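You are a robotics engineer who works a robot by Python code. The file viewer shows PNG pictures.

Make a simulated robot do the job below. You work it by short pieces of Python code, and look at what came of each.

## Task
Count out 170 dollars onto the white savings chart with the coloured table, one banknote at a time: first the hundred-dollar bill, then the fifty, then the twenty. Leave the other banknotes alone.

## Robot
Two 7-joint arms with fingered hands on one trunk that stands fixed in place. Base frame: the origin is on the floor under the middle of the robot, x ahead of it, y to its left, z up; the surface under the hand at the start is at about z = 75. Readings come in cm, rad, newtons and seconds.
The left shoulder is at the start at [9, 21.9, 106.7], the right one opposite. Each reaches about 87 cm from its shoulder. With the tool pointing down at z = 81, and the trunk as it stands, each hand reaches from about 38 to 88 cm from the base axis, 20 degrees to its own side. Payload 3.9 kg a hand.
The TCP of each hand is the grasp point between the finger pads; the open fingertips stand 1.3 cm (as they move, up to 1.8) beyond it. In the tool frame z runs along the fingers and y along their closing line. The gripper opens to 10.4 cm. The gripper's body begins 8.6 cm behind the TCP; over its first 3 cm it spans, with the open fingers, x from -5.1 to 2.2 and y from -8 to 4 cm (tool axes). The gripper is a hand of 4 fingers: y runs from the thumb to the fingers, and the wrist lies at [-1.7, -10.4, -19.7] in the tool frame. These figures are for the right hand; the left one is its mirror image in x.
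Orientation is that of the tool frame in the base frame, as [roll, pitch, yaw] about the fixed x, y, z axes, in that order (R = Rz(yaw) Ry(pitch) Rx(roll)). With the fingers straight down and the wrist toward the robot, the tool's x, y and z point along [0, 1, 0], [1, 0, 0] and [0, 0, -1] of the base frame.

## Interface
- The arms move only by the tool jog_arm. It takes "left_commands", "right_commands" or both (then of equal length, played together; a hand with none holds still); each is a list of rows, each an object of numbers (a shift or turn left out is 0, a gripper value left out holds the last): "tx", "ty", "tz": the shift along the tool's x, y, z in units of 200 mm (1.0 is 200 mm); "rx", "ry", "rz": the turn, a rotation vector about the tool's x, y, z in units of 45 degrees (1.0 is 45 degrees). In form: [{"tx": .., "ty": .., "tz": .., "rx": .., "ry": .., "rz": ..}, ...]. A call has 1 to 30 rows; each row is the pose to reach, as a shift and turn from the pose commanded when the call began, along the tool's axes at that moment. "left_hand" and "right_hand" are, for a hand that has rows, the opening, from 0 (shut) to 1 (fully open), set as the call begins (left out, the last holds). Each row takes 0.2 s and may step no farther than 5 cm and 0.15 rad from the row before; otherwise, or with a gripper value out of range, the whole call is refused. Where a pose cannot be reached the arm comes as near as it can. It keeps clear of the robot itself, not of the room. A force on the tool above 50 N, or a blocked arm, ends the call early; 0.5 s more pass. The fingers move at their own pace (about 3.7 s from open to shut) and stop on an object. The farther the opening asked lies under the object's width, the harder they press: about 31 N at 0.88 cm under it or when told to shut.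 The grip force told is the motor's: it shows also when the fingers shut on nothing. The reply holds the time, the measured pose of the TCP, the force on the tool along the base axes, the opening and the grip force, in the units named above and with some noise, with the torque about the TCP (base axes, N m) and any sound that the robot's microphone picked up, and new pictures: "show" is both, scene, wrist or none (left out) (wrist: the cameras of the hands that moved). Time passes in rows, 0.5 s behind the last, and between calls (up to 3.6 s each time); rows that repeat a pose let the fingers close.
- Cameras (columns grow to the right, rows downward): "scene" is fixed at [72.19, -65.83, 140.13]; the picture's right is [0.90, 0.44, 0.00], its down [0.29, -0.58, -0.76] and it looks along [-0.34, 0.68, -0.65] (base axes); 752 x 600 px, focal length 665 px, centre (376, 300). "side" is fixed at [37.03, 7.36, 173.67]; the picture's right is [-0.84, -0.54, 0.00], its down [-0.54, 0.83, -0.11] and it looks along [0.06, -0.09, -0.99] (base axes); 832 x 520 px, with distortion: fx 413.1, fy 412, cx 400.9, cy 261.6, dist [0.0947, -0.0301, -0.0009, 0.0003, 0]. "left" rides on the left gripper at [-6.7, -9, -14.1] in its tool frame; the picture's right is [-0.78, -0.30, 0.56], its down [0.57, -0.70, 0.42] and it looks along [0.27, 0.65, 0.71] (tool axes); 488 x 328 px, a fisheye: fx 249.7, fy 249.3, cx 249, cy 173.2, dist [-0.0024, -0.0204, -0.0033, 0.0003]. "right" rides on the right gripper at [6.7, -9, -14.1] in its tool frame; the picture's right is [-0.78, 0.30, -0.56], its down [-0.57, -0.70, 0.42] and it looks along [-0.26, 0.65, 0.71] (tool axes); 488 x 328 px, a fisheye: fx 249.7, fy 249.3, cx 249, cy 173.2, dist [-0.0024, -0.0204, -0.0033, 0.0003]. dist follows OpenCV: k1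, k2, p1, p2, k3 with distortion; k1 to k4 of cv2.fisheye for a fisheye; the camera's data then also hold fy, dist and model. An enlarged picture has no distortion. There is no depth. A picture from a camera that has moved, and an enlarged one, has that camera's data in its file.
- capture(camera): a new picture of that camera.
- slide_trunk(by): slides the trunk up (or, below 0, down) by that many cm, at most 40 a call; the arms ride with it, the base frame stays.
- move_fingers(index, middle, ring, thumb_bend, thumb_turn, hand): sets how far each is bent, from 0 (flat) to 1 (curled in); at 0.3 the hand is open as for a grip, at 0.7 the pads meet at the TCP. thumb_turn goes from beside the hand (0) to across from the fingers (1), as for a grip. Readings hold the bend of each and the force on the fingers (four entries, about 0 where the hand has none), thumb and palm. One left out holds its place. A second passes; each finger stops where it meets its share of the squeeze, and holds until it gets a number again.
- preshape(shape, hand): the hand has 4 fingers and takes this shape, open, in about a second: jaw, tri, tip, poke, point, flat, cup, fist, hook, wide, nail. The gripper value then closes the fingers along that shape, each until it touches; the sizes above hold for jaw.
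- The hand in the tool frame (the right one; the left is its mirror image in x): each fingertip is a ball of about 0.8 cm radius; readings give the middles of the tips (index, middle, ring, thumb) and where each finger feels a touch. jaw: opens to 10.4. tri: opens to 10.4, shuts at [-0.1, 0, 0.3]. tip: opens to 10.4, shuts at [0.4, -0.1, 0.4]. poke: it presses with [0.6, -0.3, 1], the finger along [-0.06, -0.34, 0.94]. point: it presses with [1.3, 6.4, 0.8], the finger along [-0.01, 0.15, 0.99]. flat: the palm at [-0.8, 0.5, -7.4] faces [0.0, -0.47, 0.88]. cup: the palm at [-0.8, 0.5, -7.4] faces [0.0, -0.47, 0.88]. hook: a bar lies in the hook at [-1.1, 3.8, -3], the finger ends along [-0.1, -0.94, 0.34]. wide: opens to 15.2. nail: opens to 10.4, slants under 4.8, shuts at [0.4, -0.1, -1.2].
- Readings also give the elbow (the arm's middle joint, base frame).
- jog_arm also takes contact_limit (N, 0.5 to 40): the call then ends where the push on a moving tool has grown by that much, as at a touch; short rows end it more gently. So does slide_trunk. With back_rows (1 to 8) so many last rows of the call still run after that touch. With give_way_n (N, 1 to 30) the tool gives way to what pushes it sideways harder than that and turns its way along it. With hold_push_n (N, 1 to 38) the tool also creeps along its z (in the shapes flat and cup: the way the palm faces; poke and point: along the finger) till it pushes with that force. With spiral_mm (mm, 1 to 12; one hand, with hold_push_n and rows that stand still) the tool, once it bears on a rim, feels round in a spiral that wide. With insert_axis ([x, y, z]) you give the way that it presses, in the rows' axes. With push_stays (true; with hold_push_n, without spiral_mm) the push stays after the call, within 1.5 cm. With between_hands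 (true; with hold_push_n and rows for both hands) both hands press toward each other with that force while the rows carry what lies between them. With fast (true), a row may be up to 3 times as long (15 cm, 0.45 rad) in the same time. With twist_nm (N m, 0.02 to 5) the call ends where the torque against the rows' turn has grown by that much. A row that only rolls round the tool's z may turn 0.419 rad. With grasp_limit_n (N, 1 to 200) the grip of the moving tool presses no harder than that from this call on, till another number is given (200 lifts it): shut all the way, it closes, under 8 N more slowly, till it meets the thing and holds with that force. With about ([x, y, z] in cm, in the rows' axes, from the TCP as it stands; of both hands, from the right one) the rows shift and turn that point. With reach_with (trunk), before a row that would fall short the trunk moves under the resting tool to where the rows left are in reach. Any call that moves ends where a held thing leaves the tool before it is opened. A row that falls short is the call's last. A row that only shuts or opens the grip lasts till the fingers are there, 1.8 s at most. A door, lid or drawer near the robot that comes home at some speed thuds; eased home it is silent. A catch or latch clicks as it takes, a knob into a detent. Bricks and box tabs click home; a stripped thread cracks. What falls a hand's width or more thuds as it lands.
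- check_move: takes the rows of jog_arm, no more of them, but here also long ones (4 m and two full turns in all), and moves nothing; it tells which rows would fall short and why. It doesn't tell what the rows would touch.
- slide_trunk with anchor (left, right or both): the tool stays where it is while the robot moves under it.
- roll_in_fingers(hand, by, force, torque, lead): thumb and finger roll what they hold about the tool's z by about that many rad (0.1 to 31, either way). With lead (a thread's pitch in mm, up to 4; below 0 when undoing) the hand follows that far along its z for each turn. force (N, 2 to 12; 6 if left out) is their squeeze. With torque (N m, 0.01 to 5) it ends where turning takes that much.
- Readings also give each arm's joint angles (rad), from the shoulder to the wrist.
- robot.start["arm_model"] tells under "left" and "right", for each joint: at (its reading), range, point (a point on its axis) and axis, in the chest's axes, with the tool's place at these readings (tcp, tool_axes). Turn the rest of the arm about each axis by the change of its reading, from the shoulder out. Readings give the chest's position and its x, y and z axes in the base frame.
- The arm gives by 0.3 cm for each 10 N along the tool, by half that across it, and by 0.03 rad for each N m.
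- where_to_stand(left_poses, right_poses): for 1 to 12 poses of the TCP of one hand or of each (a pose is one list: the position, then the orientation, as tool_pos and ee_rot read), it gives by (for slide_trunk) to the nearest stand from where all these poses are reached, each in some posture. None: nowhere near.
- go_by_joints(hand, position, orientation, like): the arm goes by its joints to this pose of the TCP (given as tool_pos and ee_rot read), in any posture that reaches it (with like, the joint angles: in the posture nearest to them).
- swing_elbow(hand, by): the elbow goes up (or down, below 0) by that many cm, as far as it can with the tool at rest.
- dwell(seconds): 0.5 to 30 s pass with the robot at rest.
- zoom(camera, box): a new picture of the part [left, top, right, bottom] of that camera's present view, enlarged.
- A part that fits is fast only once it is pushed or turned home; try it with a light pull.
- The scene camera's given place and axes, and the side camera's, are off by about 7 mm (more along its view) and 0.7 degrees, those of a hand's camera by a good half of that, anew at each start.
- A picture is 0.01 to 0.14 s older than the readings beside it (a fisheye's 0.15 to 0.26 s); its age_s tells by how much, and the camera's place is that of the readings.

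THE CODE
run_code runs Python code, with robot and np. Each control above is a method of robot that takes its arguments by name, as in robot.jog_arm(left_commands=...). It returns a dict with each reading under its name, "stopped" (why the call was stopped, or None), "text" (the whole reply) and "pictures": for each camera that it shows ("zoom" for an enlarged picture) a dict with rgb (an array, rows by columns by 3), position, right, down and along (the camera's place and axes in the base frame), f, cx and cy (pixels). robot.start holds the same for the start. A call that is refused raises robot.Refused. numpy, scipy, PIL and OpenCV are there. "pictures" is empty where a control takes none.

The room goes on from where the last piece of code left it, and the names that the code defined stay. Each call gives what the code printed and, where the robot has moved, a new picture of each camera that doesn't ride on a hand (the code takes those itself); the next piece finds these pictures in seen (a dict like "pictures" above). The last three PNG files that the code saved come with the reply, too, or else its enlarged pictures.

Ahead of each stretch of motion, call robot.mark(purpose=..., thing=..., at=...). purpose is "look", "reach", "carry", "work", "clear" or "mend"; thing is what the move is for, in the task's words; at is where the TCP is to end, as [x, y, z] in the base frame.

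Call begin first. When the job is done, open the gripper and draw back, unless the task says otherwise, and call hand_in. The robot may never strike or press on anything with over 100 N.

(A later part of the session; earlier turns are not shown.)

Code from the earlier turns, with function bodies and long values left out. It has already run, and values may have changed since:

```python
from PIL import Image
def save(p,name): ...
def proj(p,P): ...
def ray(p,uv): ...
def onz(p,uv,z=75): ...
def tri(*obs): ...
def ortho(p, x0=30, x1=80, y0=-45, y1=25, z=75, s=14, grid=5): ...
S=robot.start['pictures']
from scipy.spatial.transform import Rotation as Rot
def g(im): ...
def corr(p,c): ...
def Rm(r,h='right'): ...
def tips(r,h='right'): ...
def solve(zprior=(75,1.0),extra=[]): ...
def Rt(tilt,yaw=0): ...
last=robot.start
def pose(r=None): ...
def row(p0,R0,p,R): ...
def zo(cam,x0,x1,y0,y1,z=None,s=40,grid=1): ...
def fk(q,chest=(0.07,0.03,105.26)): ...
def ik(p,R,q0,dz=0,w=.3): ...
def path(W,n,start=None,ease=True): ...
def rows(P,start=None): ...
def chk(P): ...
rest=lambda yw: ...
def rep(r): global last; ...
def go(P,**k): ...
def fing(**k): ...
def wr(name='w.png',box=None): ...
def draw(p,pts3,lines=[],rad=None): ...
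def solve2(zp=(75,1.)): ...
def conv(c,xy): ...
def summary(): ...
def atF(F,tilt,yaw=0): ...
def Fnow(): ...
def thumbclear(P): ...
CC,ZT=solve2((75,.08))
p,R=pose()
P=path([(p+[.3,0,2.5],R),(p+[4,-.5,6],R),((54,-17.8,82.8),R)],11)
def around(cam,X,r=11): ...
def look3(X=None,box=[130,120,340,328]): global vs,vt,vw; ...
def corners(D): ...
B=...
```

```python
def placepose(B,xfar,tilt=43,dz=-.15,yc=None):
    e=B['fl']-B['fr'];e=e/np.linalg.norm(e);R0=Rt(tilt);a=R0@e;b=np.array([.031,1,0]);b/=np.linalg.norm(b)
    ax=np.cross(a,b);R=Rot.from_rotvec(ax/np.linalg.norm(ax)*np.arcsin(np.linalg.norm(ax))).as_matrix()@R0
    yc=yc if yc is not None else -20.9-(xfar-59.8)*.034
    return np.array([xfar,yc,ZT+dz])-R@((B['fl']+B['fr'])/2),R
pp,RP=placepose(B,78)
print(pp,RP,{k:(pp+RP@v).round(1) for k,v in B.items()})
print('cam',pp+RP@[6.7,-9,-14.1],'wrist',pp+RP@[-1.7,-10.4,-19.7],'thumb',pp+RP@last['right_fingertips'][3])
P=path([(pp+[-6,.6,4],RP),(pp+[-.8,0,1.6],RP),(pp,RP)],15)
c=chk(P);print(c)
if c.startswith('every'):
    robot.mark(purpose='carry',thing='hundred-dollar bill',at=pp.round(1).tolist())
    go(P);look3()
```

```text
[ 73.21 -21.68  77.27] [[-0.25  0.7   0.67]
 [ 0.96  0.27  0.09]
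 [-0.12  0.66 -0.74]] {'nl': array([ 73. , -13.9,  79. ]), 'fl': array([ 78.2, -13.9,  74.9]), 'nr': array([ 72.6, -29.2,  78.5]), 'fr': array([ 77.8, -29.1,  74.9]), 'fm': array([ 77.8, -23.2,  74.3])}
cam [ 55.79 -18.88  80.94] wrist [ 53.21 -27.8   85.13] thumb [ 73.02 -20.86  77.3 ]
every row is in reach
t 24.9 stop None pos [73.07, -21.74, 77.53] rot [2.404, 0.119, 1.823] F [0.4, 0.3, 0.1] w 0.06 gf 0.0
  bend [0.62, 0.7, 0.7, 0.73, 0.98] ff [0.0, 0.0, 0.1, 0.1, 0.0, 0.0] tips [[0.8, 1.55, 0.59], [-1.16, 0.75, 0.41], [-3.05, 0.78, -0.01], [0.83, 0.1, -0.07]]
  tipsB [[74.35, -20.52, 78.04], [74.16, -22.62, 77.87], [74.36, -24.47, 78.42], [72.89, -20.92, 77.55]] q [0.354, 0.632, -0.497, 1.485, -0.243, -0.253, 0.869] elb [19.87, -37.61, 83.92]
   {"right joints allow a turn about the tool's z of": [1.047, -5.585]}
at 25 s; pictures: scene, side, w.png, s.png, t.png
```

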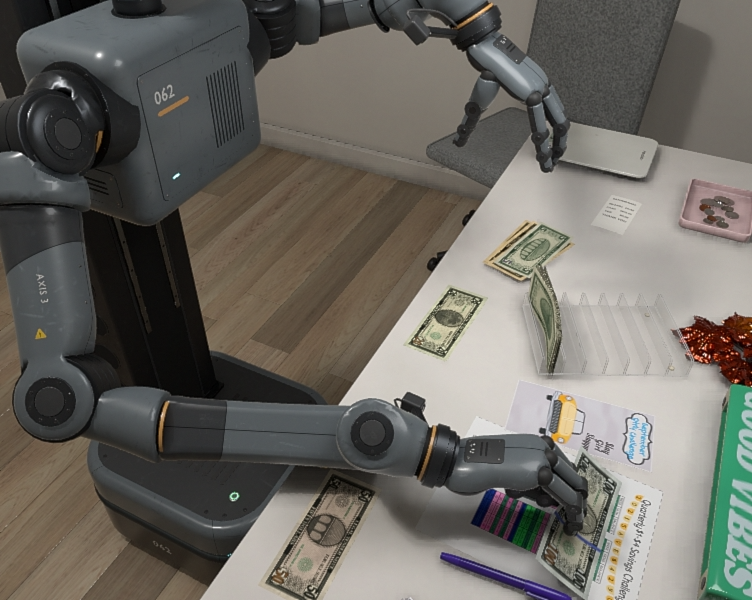

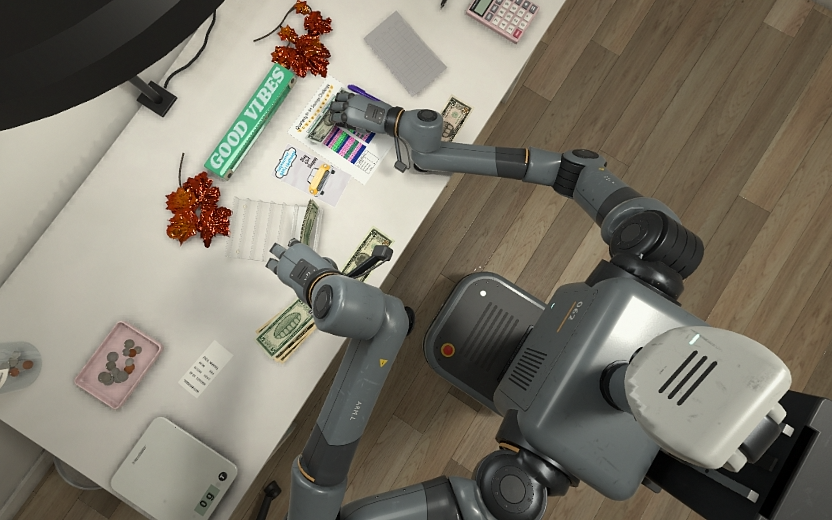

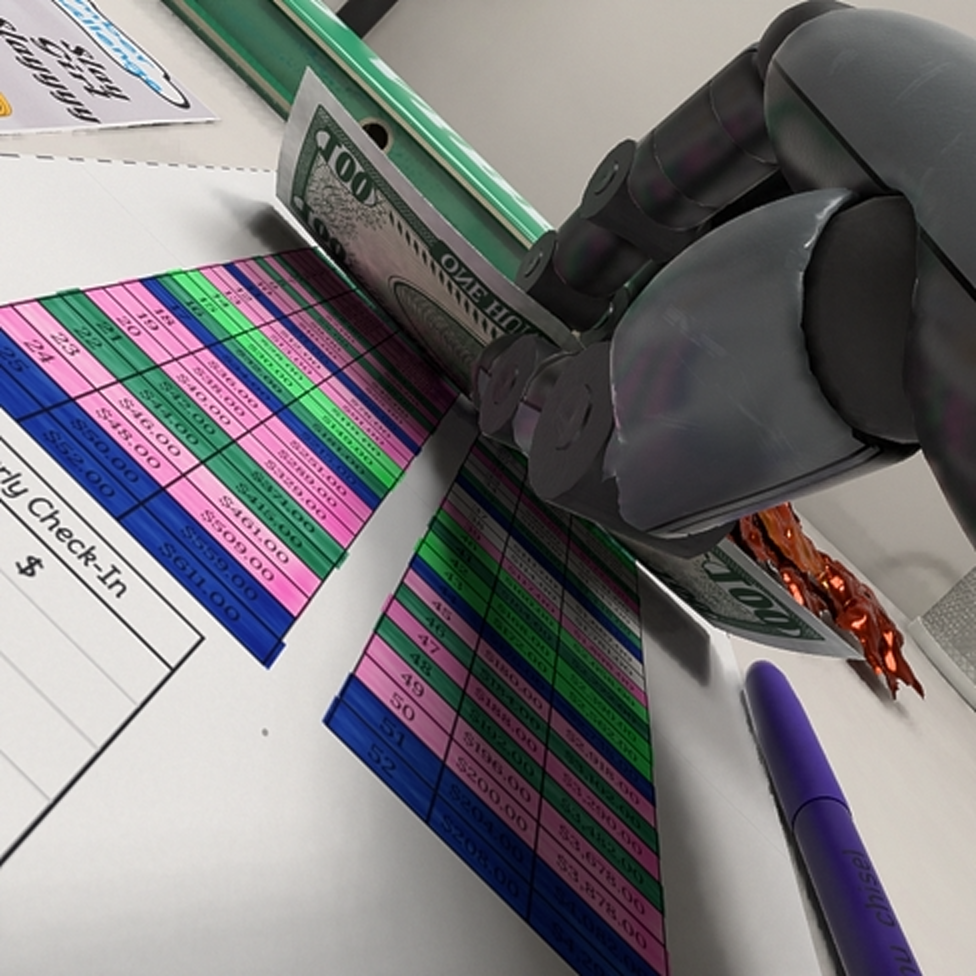

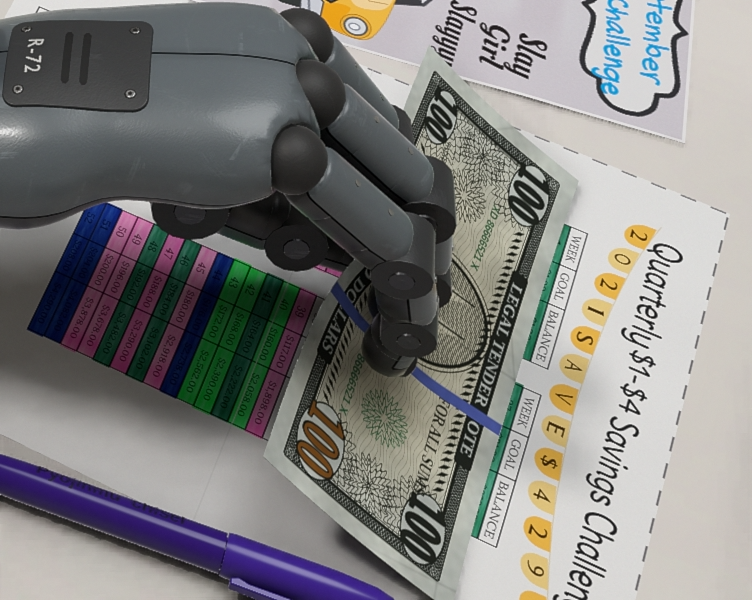

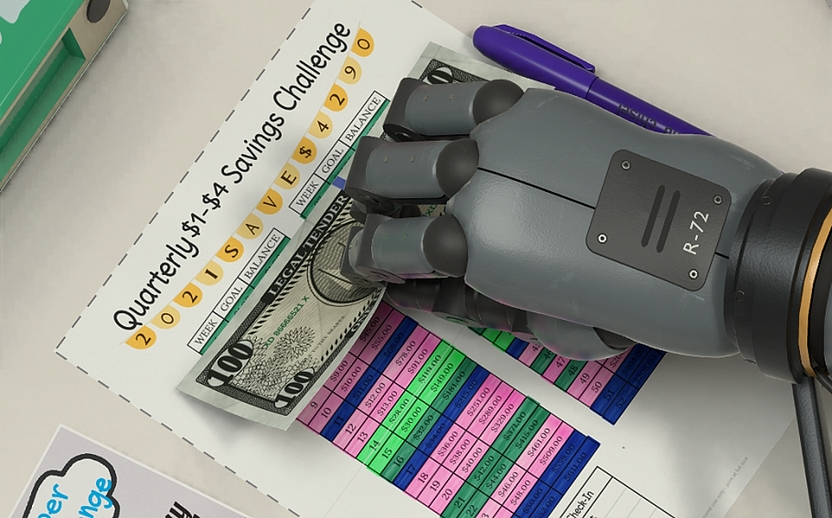

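```python
def release(name):
    p,R=pose()
    D=[(0,0.1),(0,.3),(0,.55),(-.05,.8),(-.2,1.0),(-.6,1.25),(-1.3,1.55),(-2.3,2.0),(-3.6,2.7),(-5.1,3.6),(-6.5,4.5),(-7.5,5.2),(-8,5.5)]
    P=[(p+[a,0,b],R) for a,b in D]
    robot.mark(purpose='clear',thing=name,at=P[-1][0].round(1).tolist())
    go(P,right_hand=0.15)
    look3(p+[1,0,-2],box=[110,120,350,328])
release('hundred-dollar bill')
```

```text
t 28.4 stop None pos [65.26, -21.83, 82.84] rot [2.406, 0.118, 1.83] F [0.0, -0.8, -0.5] w 1.59 gf 0.0
  bend [0.64, 0.64, 0.64, 0.65, 1.0] ff [0.0, 0.0, 0.0, 0.0, 0.0, 0.1] tips [[0.81, 1.61, 0.39], [-1.05, 1.46, 0.41], [-3.11, 1.52, -0.03], [-0.05, -1.52, 0.26]]
  tipsB [[66.44, -20.59, 83.53], [66.82, -22.41, 83.63], [67.09, -24.41, 84.24], [64.39, -22.26, 81.64]] q [0.175, 0.86, -0.473, 1.909, -0.201, -0.431, 0.949] elb [14.05, -43.05, 86.25]
   {"right joints allow a turn about the tool's z of": [1.571, -5.585]}
at 28 s; pictures: scene, side, w.png, s.png, t.png
```

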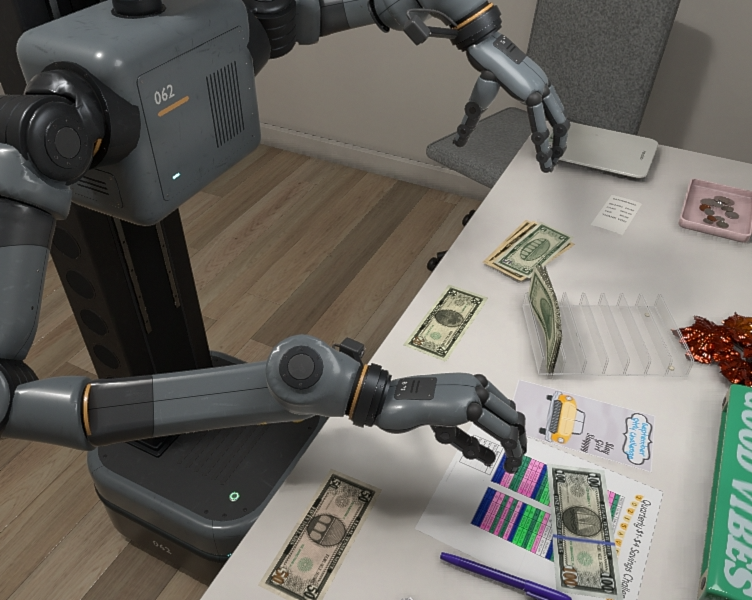

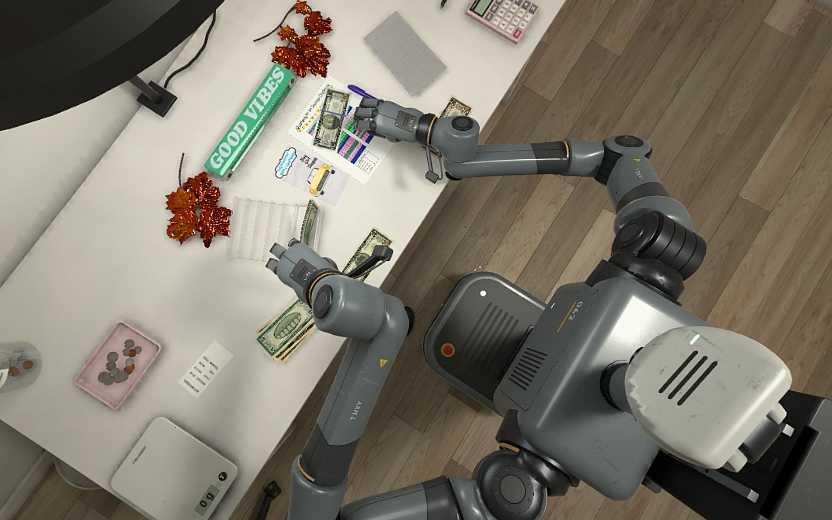

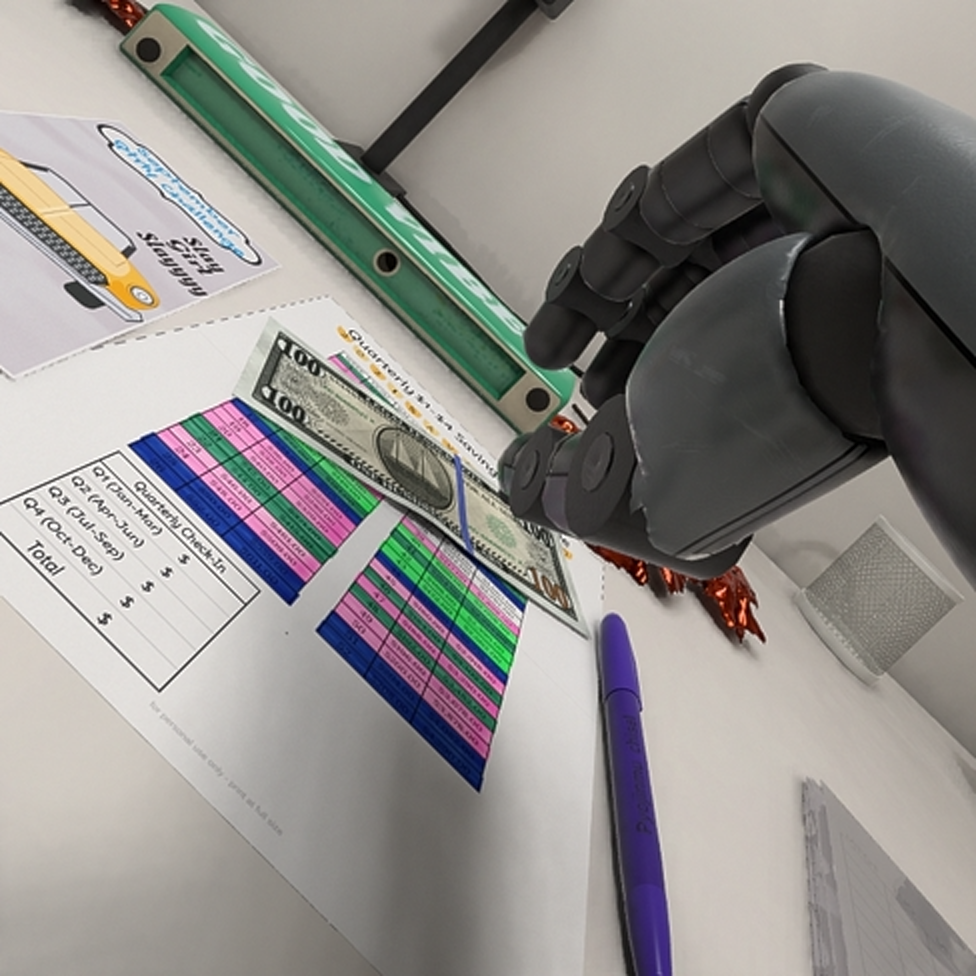

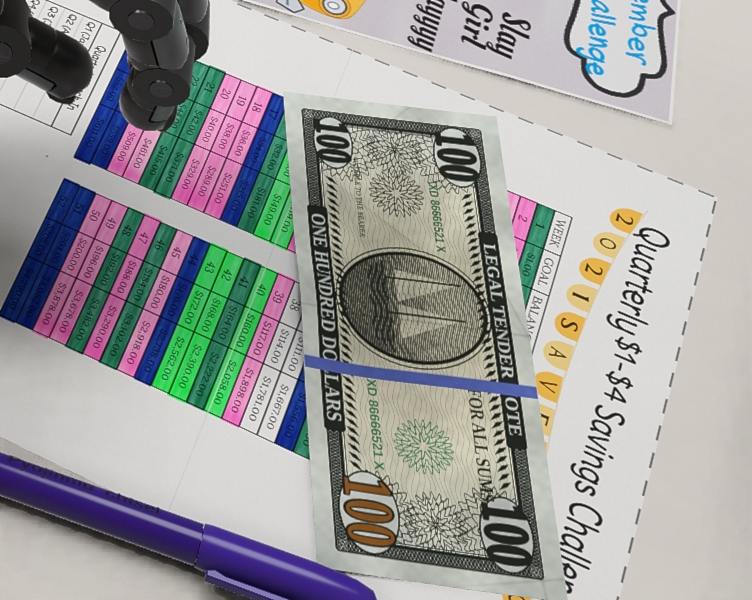

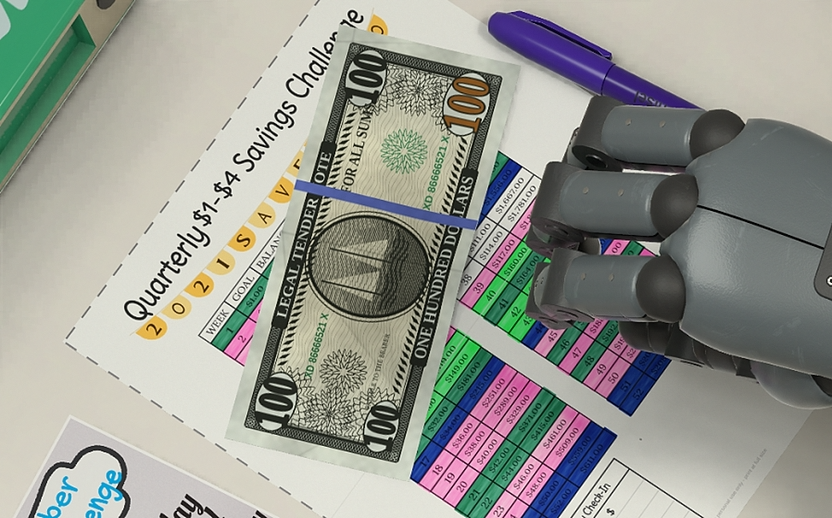

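```python
def reach_bill(name,y,yaw,xc,via,n):
    P=path(via+[atF((xc-.9,y,80.6),35,yaw),atF((xc-.35,y,76.9),33,yaw)],n)
    tc=thumbclear(P);c=chk(P+[atF((xc,y,75.8),33,yaw),atF((43.55,y,75.7),50,0),atF((44,y,79),50,0),atF((54,y*.6-8,83),47,0),atF((70,-21,78),43,5)]);print(tc,c)
    assert c.startswith('every') and tc.min()>.5
    robot.mark(purpose='reach',thing=name,at=atF((xc,y,75.9),33,yaw)[0].round(1).tolist())
    fing(index=.7,middle=.7,ring=.7,thumb_bend=0.)
    r=go(P);assert not r['stopped']
    P=path([atF((xc,y,75.95),33,yaw)],5);print(thumbclear(P))
    go(P,contact_limit=3.)
reach_bill('fifty-dollar bill',-34.9,1,50.03,[atF((53,-32.5,83.2),37,3)],17)
look3()
```

```text
[2.42 2.46 2.51 2.57 2.64 2.72 2.8  2.89 2.98 3.07 2.96 2.24 1.85 1.34
 1.11 0.94 0.75] every row is in reach
t 29.7 stop None pos [65.26, -21.83, 82.86] rot [2.406, 0.119, 1.829] F [0.8, 0.5, -0.4] w 4.55 gf 0.1
  bend [0.7, 0.7, 0.69, 0.35, 1.0] ff [0.0, 0.0, 0.0, 0.1, 0.0, 0.1] tips [[0.8, 0.91, 0.4], [-1.11, 0.81, 0.37], [-3.01, 0.85, -0.02], [-0.58, -5.05, 0.28]]
  tipsB [[65.96, -20.79, 83.08], [66.35, -22.65, 83.26], [66.6, -24.49, 83.8], [62.08, -23.71, 79.36]] q [0.175, 0.862, -0.473, 1.909, -0.201, -0.431, 0.949] elb [14.05, -43.05, 86.25]
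   {'left_mean force': [0.04, 0.0, 0.09], 'right_mean force': [-0.32, -0.06, -0.34]}
t 33.5 stop None pos [48.71, -34.71, 76.77] rot [2.567, 0.003, 1.586] F [0.2, -0.2, -0.4] w 6.82 gf 0.0
  bend [0.7, 0.7, 0.7, 0.07, 1.0] ff [0.0, 0.0, 0.0, 0.0, 0.0, 0.0] tips [[0.71, 0.69, 0.46], [-1.11, 0.81, 0.37], [-3.02, 0.8, -0.01], [-0.81, -7.37, -0.65]]
  tipsB [[49.53, -33.99, 76.76], [49.61, -35.81, 76.9], [49.42, -37.72, 77.22], [42.18, -35.63, 73.31]] q [-0.562, 0.873, -0.065, 2.224, -0.234, -0.405, 1.028] elb [-4.68, -43.29, 89.2]
   {"right joints allow a turn about the tool's z of": [1.92, -5.236]}
[0.8  0.69 0.56 0.45 0.4 ]
t 34.9 stop None pos [49.18, -34.62, 75.81] rot [2.568, -0.006, 1.588] F [-0.5, -0.5, 0.3] w 6.95 gf 0.2
  bend [0.7, 0.7, 0.7, 0.04, 1.0] ff [0.0, 0.0, 0.0, 0.1, 0.2, 0.0] tips [[0.71, 0.69, 0.46], [-1.11, 0.81, 0.37], [-3.02, 0.8, -0.01], [-0.88, -7.51, -0.75]]
  tipsB [[50.0, -33.9, 75.8], [50.08, -35.72, 75.93], [49.9, -37.63, 76.23], [42.48, -35.59, 72.36]] q [-0.539, 0.859, -0.086, 2.197, -0.236, -0.398, 1.026] elb [-3.87, -43.25, 88.29]
   {"right joints allow a turn about the tool's z of": [1.745, -5.061]}
at 35 s; pictures: scene, side, w.png, s.png, t.png
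```

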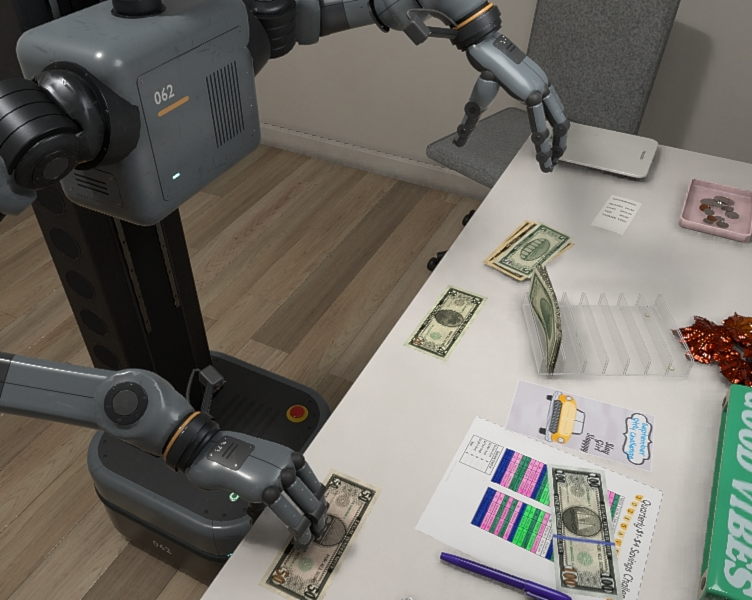

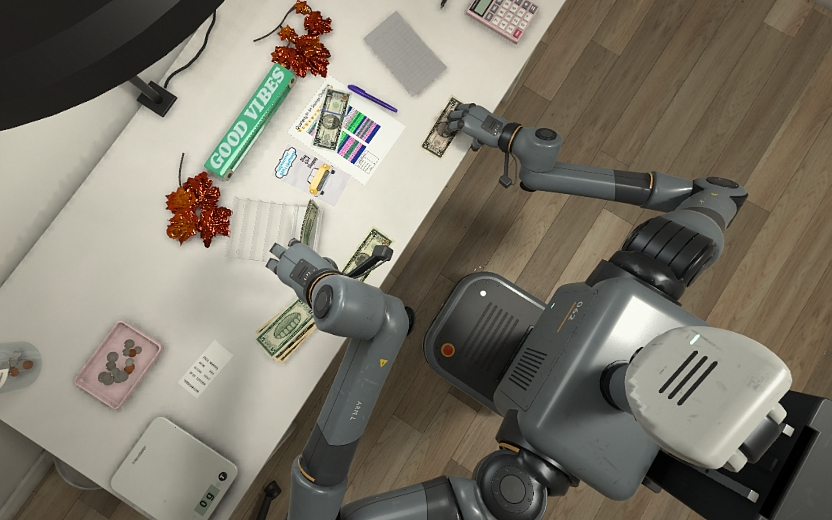

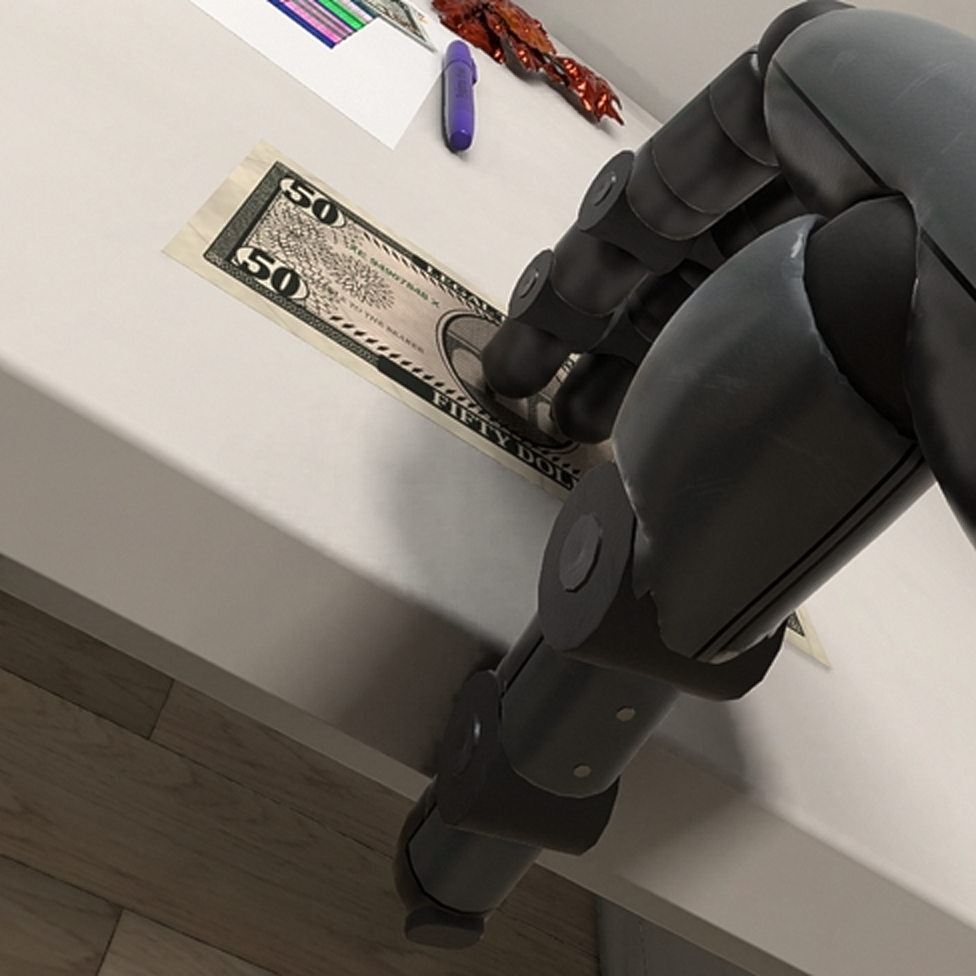

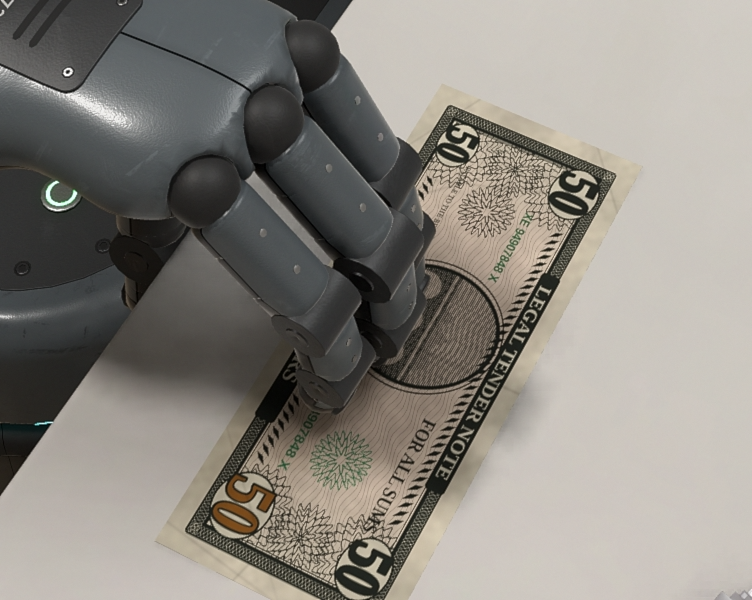

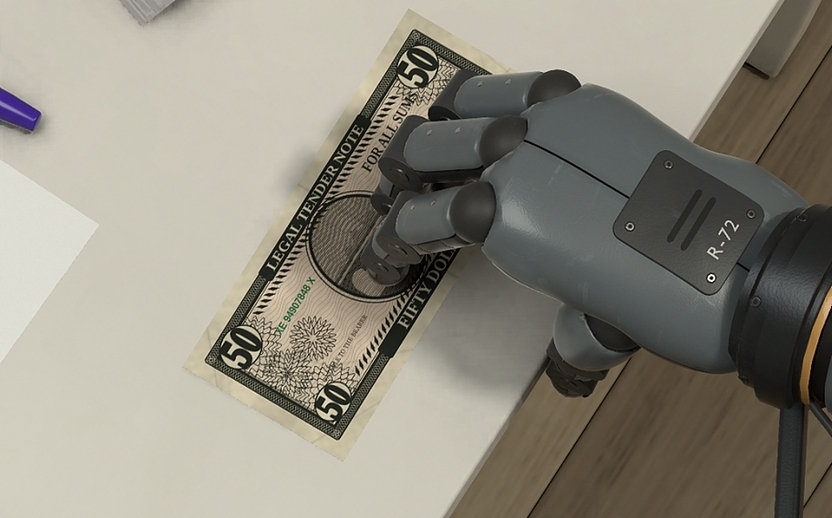

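```python
def drag(name,xend=43.55,tilt=50,yaw=0):
    F=Fnow();end=atF((xend,F[1],F[2]),tilt,yaw)
    P=[pose()]*3+path([end],15);c=chk(P);print(c);assert c.startswith('every')
    robot.mark(purpose='work',thing=name,at=end[0].round(1).tolist())
    go(P,hold_push_n=2.5,insert_axis=(pose()[1].T@[0,0,-1.]).tolist())
drag('fifty-dollar bill')
y=pose()[0][1]
Image.fromarray(zo('side',39,51,round(y)-10,round(y)+10)).save('a.png')
w3=wr(box=[130,120,340,328]);save(around('scene',pose()[0]),'s.png')
```

```text
every row is in reach
t 38.8 stop None pos [42.83, -34.54, 75.22] rot [2.262, 0.006, 1.576] F [0.7, -0.3, 3.8] w 7.44 gf 0.7
  bend [0.68, 0.67, 0.7, 0.0, 1.0] ff [0.1, 0.1, 0.0, 0.0, 0.1, 0.0] tips [[0.79, 0.93, 0.41], [-1.17, 1.05, 0.48], [-3.02, 0.8, -0.01], [-0.88, -7.71, -0.9]]
  tipsB [[43.73, -33.74, 75.67], [43.88, -35.7, 75.73], [43.35, -37.55, 75.86], [37.23, -35.48, 69.86]] q [-0.759, 0.248, 0.035, 2.15, -0.524, 0.157, 0.794] elb [-12.09, -27.62, 83.46]
   {"right joints allow a turn about the tool's z of": [0.349, -4.363]}
at 39 s; pictures: scene, side, a.png, w.png, s.png
```

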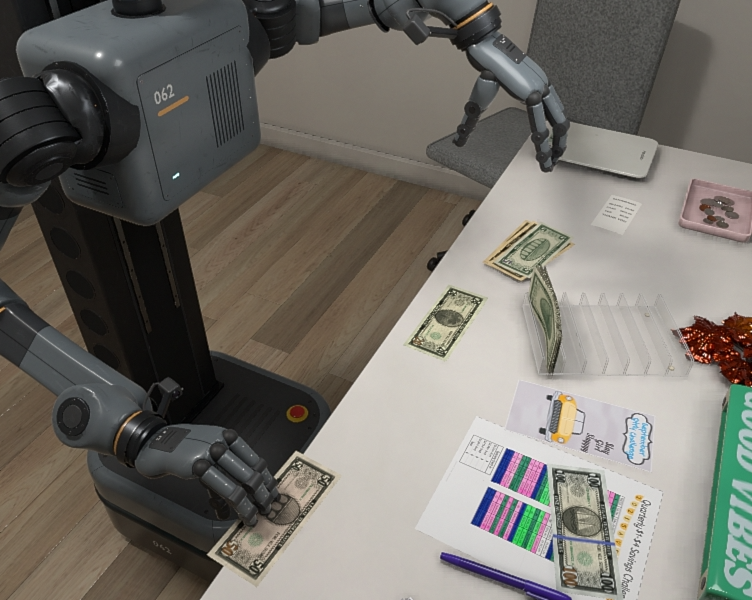

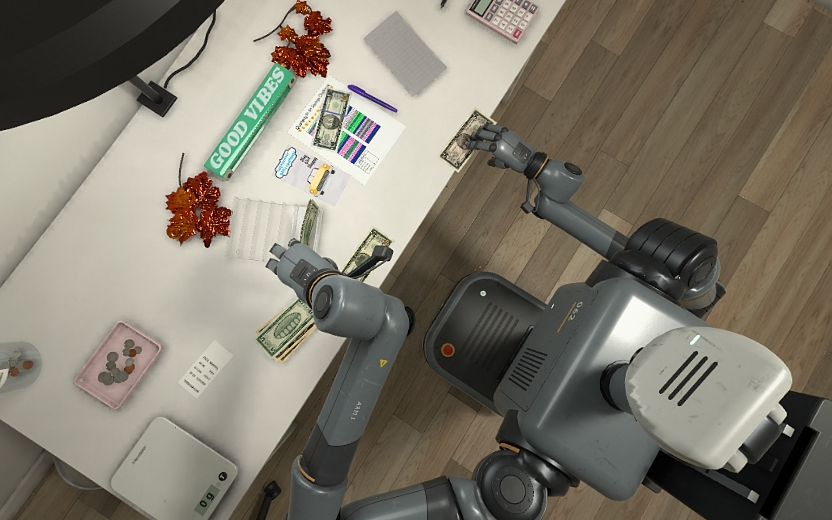

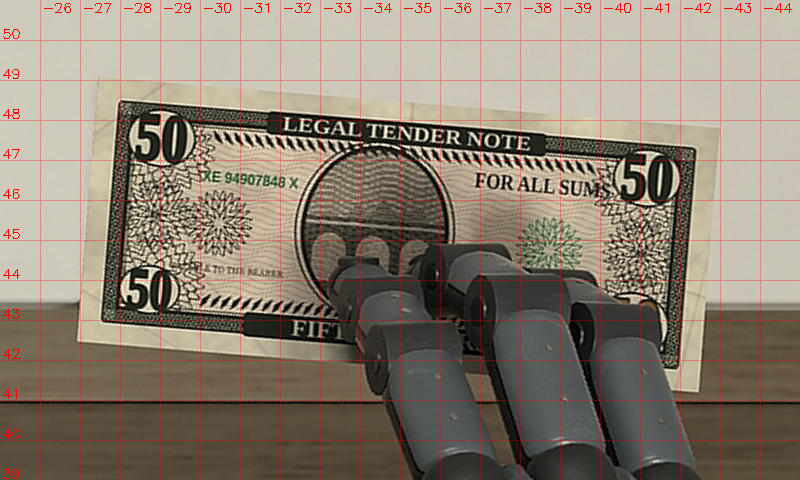

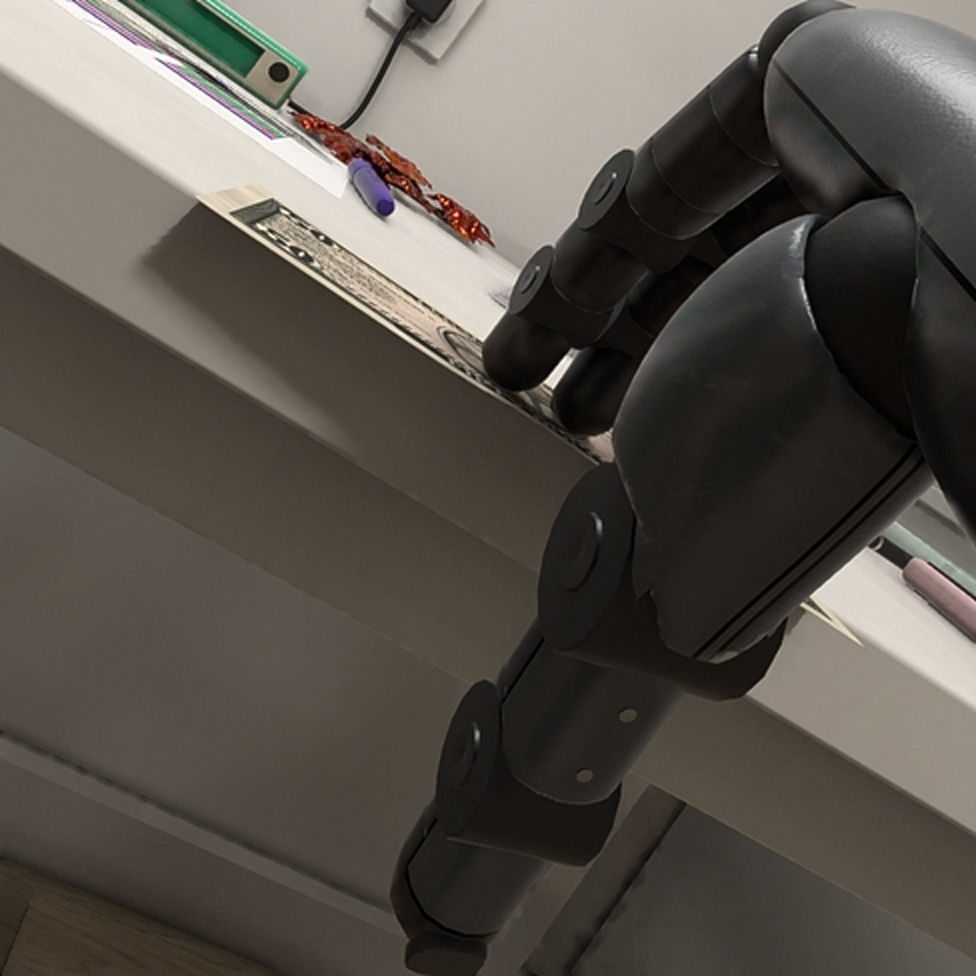

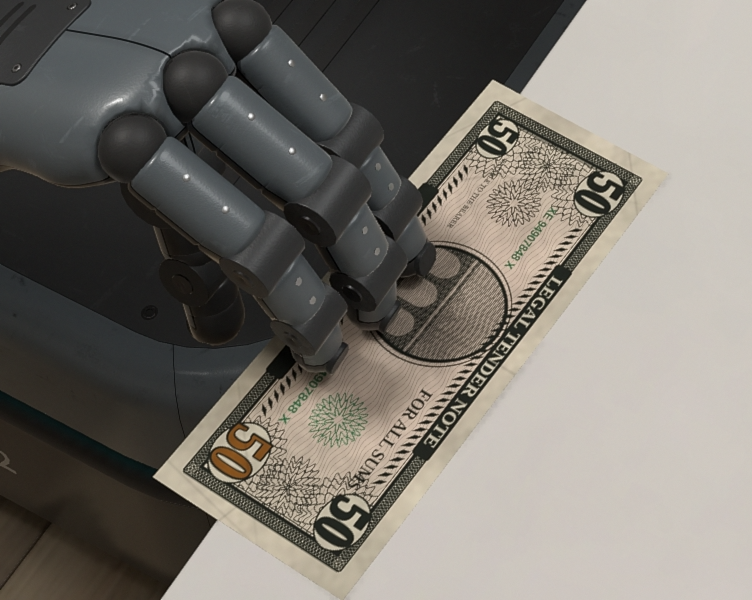

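```python
def pinch(name,b=0.77,dx=-.2):
    p,R=pose()
    robot.mark(purpose='reach',thing=name,at=(p+[dx,0,0]).round(1).tolist())
    fing(thumb_bend=b)
    p,R=pose()
    go(path([(p+[dx,0,0.02],R)],7))
pinch('fifty-dollar bill')
look3(box=[160,140,320,280])
```

```text
t 40.1 stop None pos [42.84, -34.55, 75.23] rot [2.263, 0.006, 1.58] F [1.0, 0.4, 3.4] w 4.54 gf 0.3
  bend [0.68, 0.67, 0.7, 0.36, 1.0] ff [0.0, 0.1, 0.1, 0.0, 0.0, 0.0] tips [[0.79, 0.93, 0.41], [-1.17, 1.05, 0.48], [-3.02, 0.8, -0.01], [-0.48, -4.92, 0.3]]
  tipsB [[43.74, -33.75, 75.68], [43.89, -35.71, 75.74], [43.37, -37.56, 75.87], [39.94, -35.08, 71.25]] q [-0.759, 0.25, 0.035, 2.15, -0.522, 0.157, 0.794] elb [-12.09, -27.62, 83.46]
   {'left_mean force': [0.03, 0.0, 0.19], 'right_mean force': [0.58, 0.14, 4.32]}
t 42.0 stop None pos [42.53, -34.56, 75.27] rot [2.263, 0.007, 1.578] F [0.9, 1.4, 4.9] w 0.17 gf 0.0
  bend [0.66, 0.67, 0.7, 0.73, 1.0] ff [0.0, 0.1, 0.0, 0.1, 0.0, 0.0] tips [[0.79, 1.14, 0.51], [-1.11, 1.06, 0.48], [-3.02, 0.8, -0.01], [0.22, -0.35, 0.08]]
  tipsB [[43.64, -33.76, 75.82], [43.58, -35.66, 75.79], [43.05, -37.57, 75.91], [42.37, -34.34, 74.95]] q [-0.766, 0.244, 0.035, 2.152, -0.524, 0.164, 0.792] elb [-12.63, -27.66, 83.62]
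   {"right joints allow a turn about the tool's z of": [0.349, -4.363]}
at 42 s; pictures: scene, side, w.png, s.png, t.png
```

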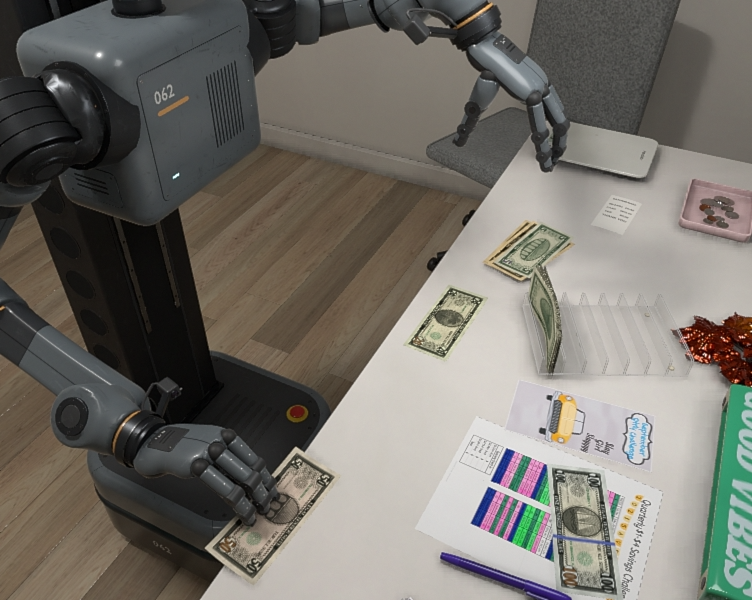

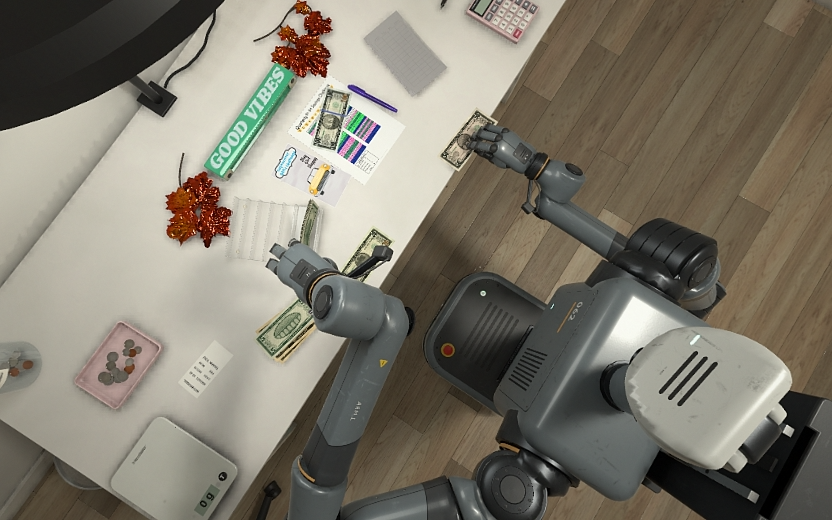

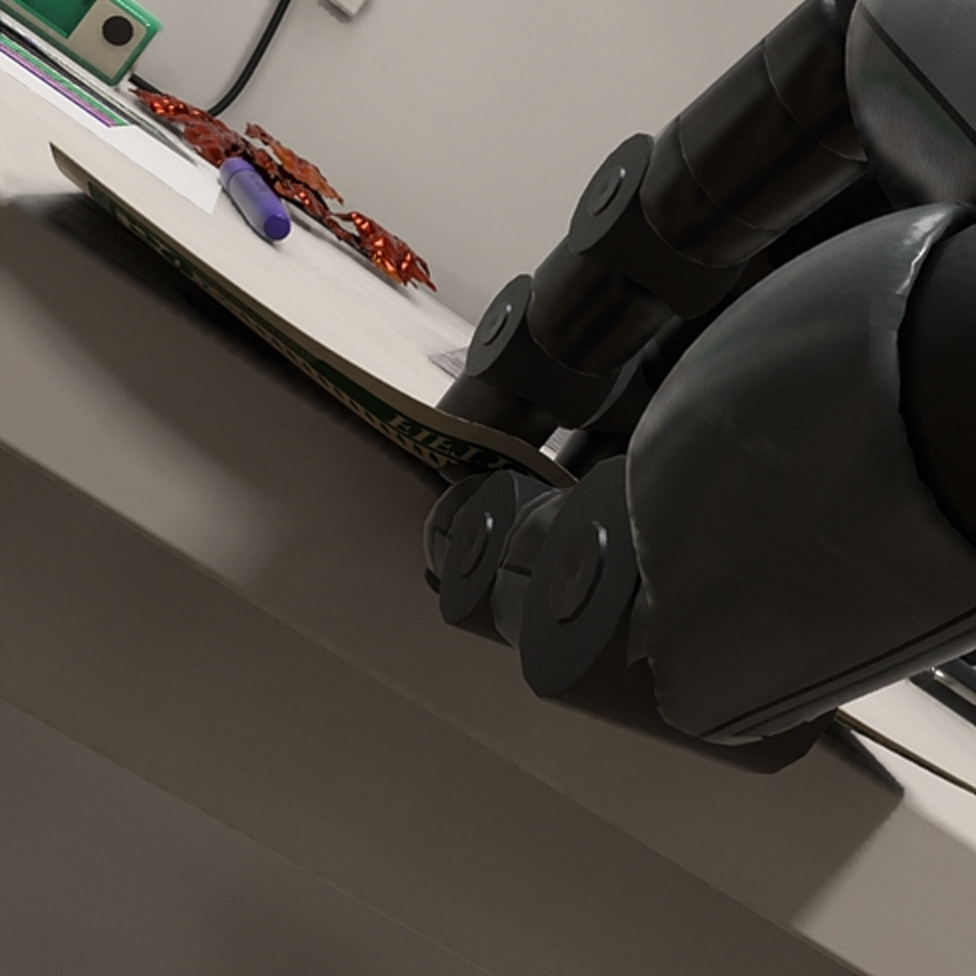

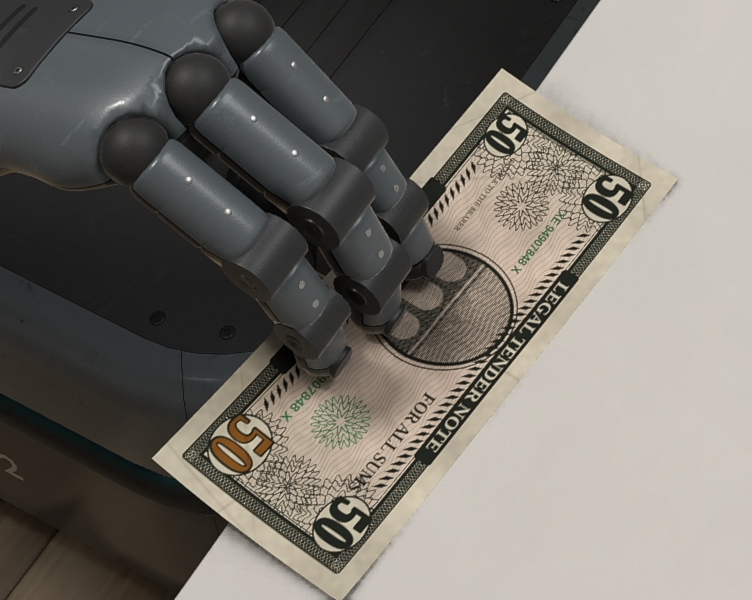

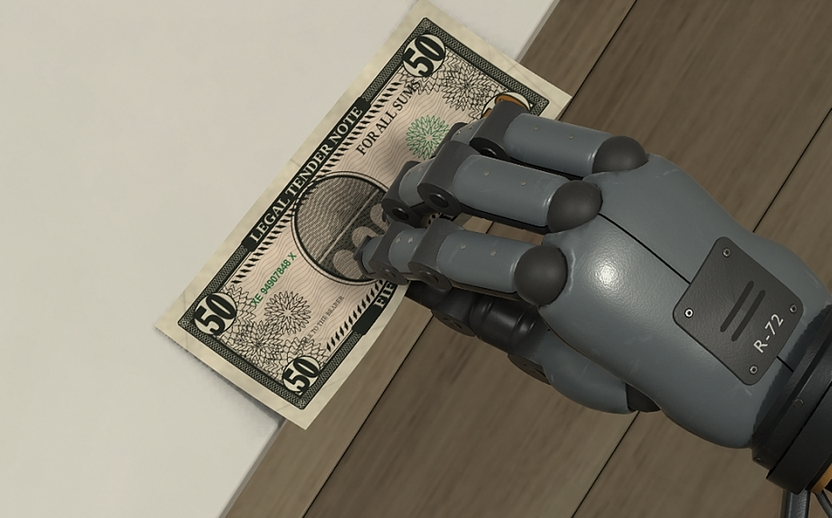

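```python
robot.mark(purpose='carry',thing='fifty-dollar bill',at=[69,-21.3,77.5])
p,R=pose()
P=path([(p+[.3,0,2.5],R),(p+[4,2,6],Rt(48,1)),((58,-25,82.8),Rt(44,5))],13)
c=chk(P);print(c);assert c.startswith('every')
go(P);look3(pose()[0]+[2,0,-1])
```

```text
every row is in reach
t 45.0 stop None pos [58.24, -25.28, 82.52] rot [2.379, -0.004, 1.651] F [-0.5, 0.8, 0.0] w 0.06 gf 0.1
  bend [0.66, 0.69, 0.7, 0.72, 1.0] ff [0.1, 0.1, 0.0, 0.0, 0.0, 0.1] tips [[0.87, 1.13, 0.53], [-1.14, 0.89, 0.43], [-3.02, 0.8, -0.01], [0.26, -0.2, 0.08]]
  tipsB [[59.35, -24.32, 82.92], [59.27, -26.34, 82.82], [59.05, -28.25, 83.07], [58.13, -25.03, 82.33]] q [-0.155, 0.667, -0.271, 2.128, -0.335, -0.513, 0.934] elb [5.37, -39.52, 82.23]
   {"right joints allow a turn about the tool's z of": [1.047, -5.411]}
at 45 s; pictures: scene, side, w.png, s.png, t.png
```

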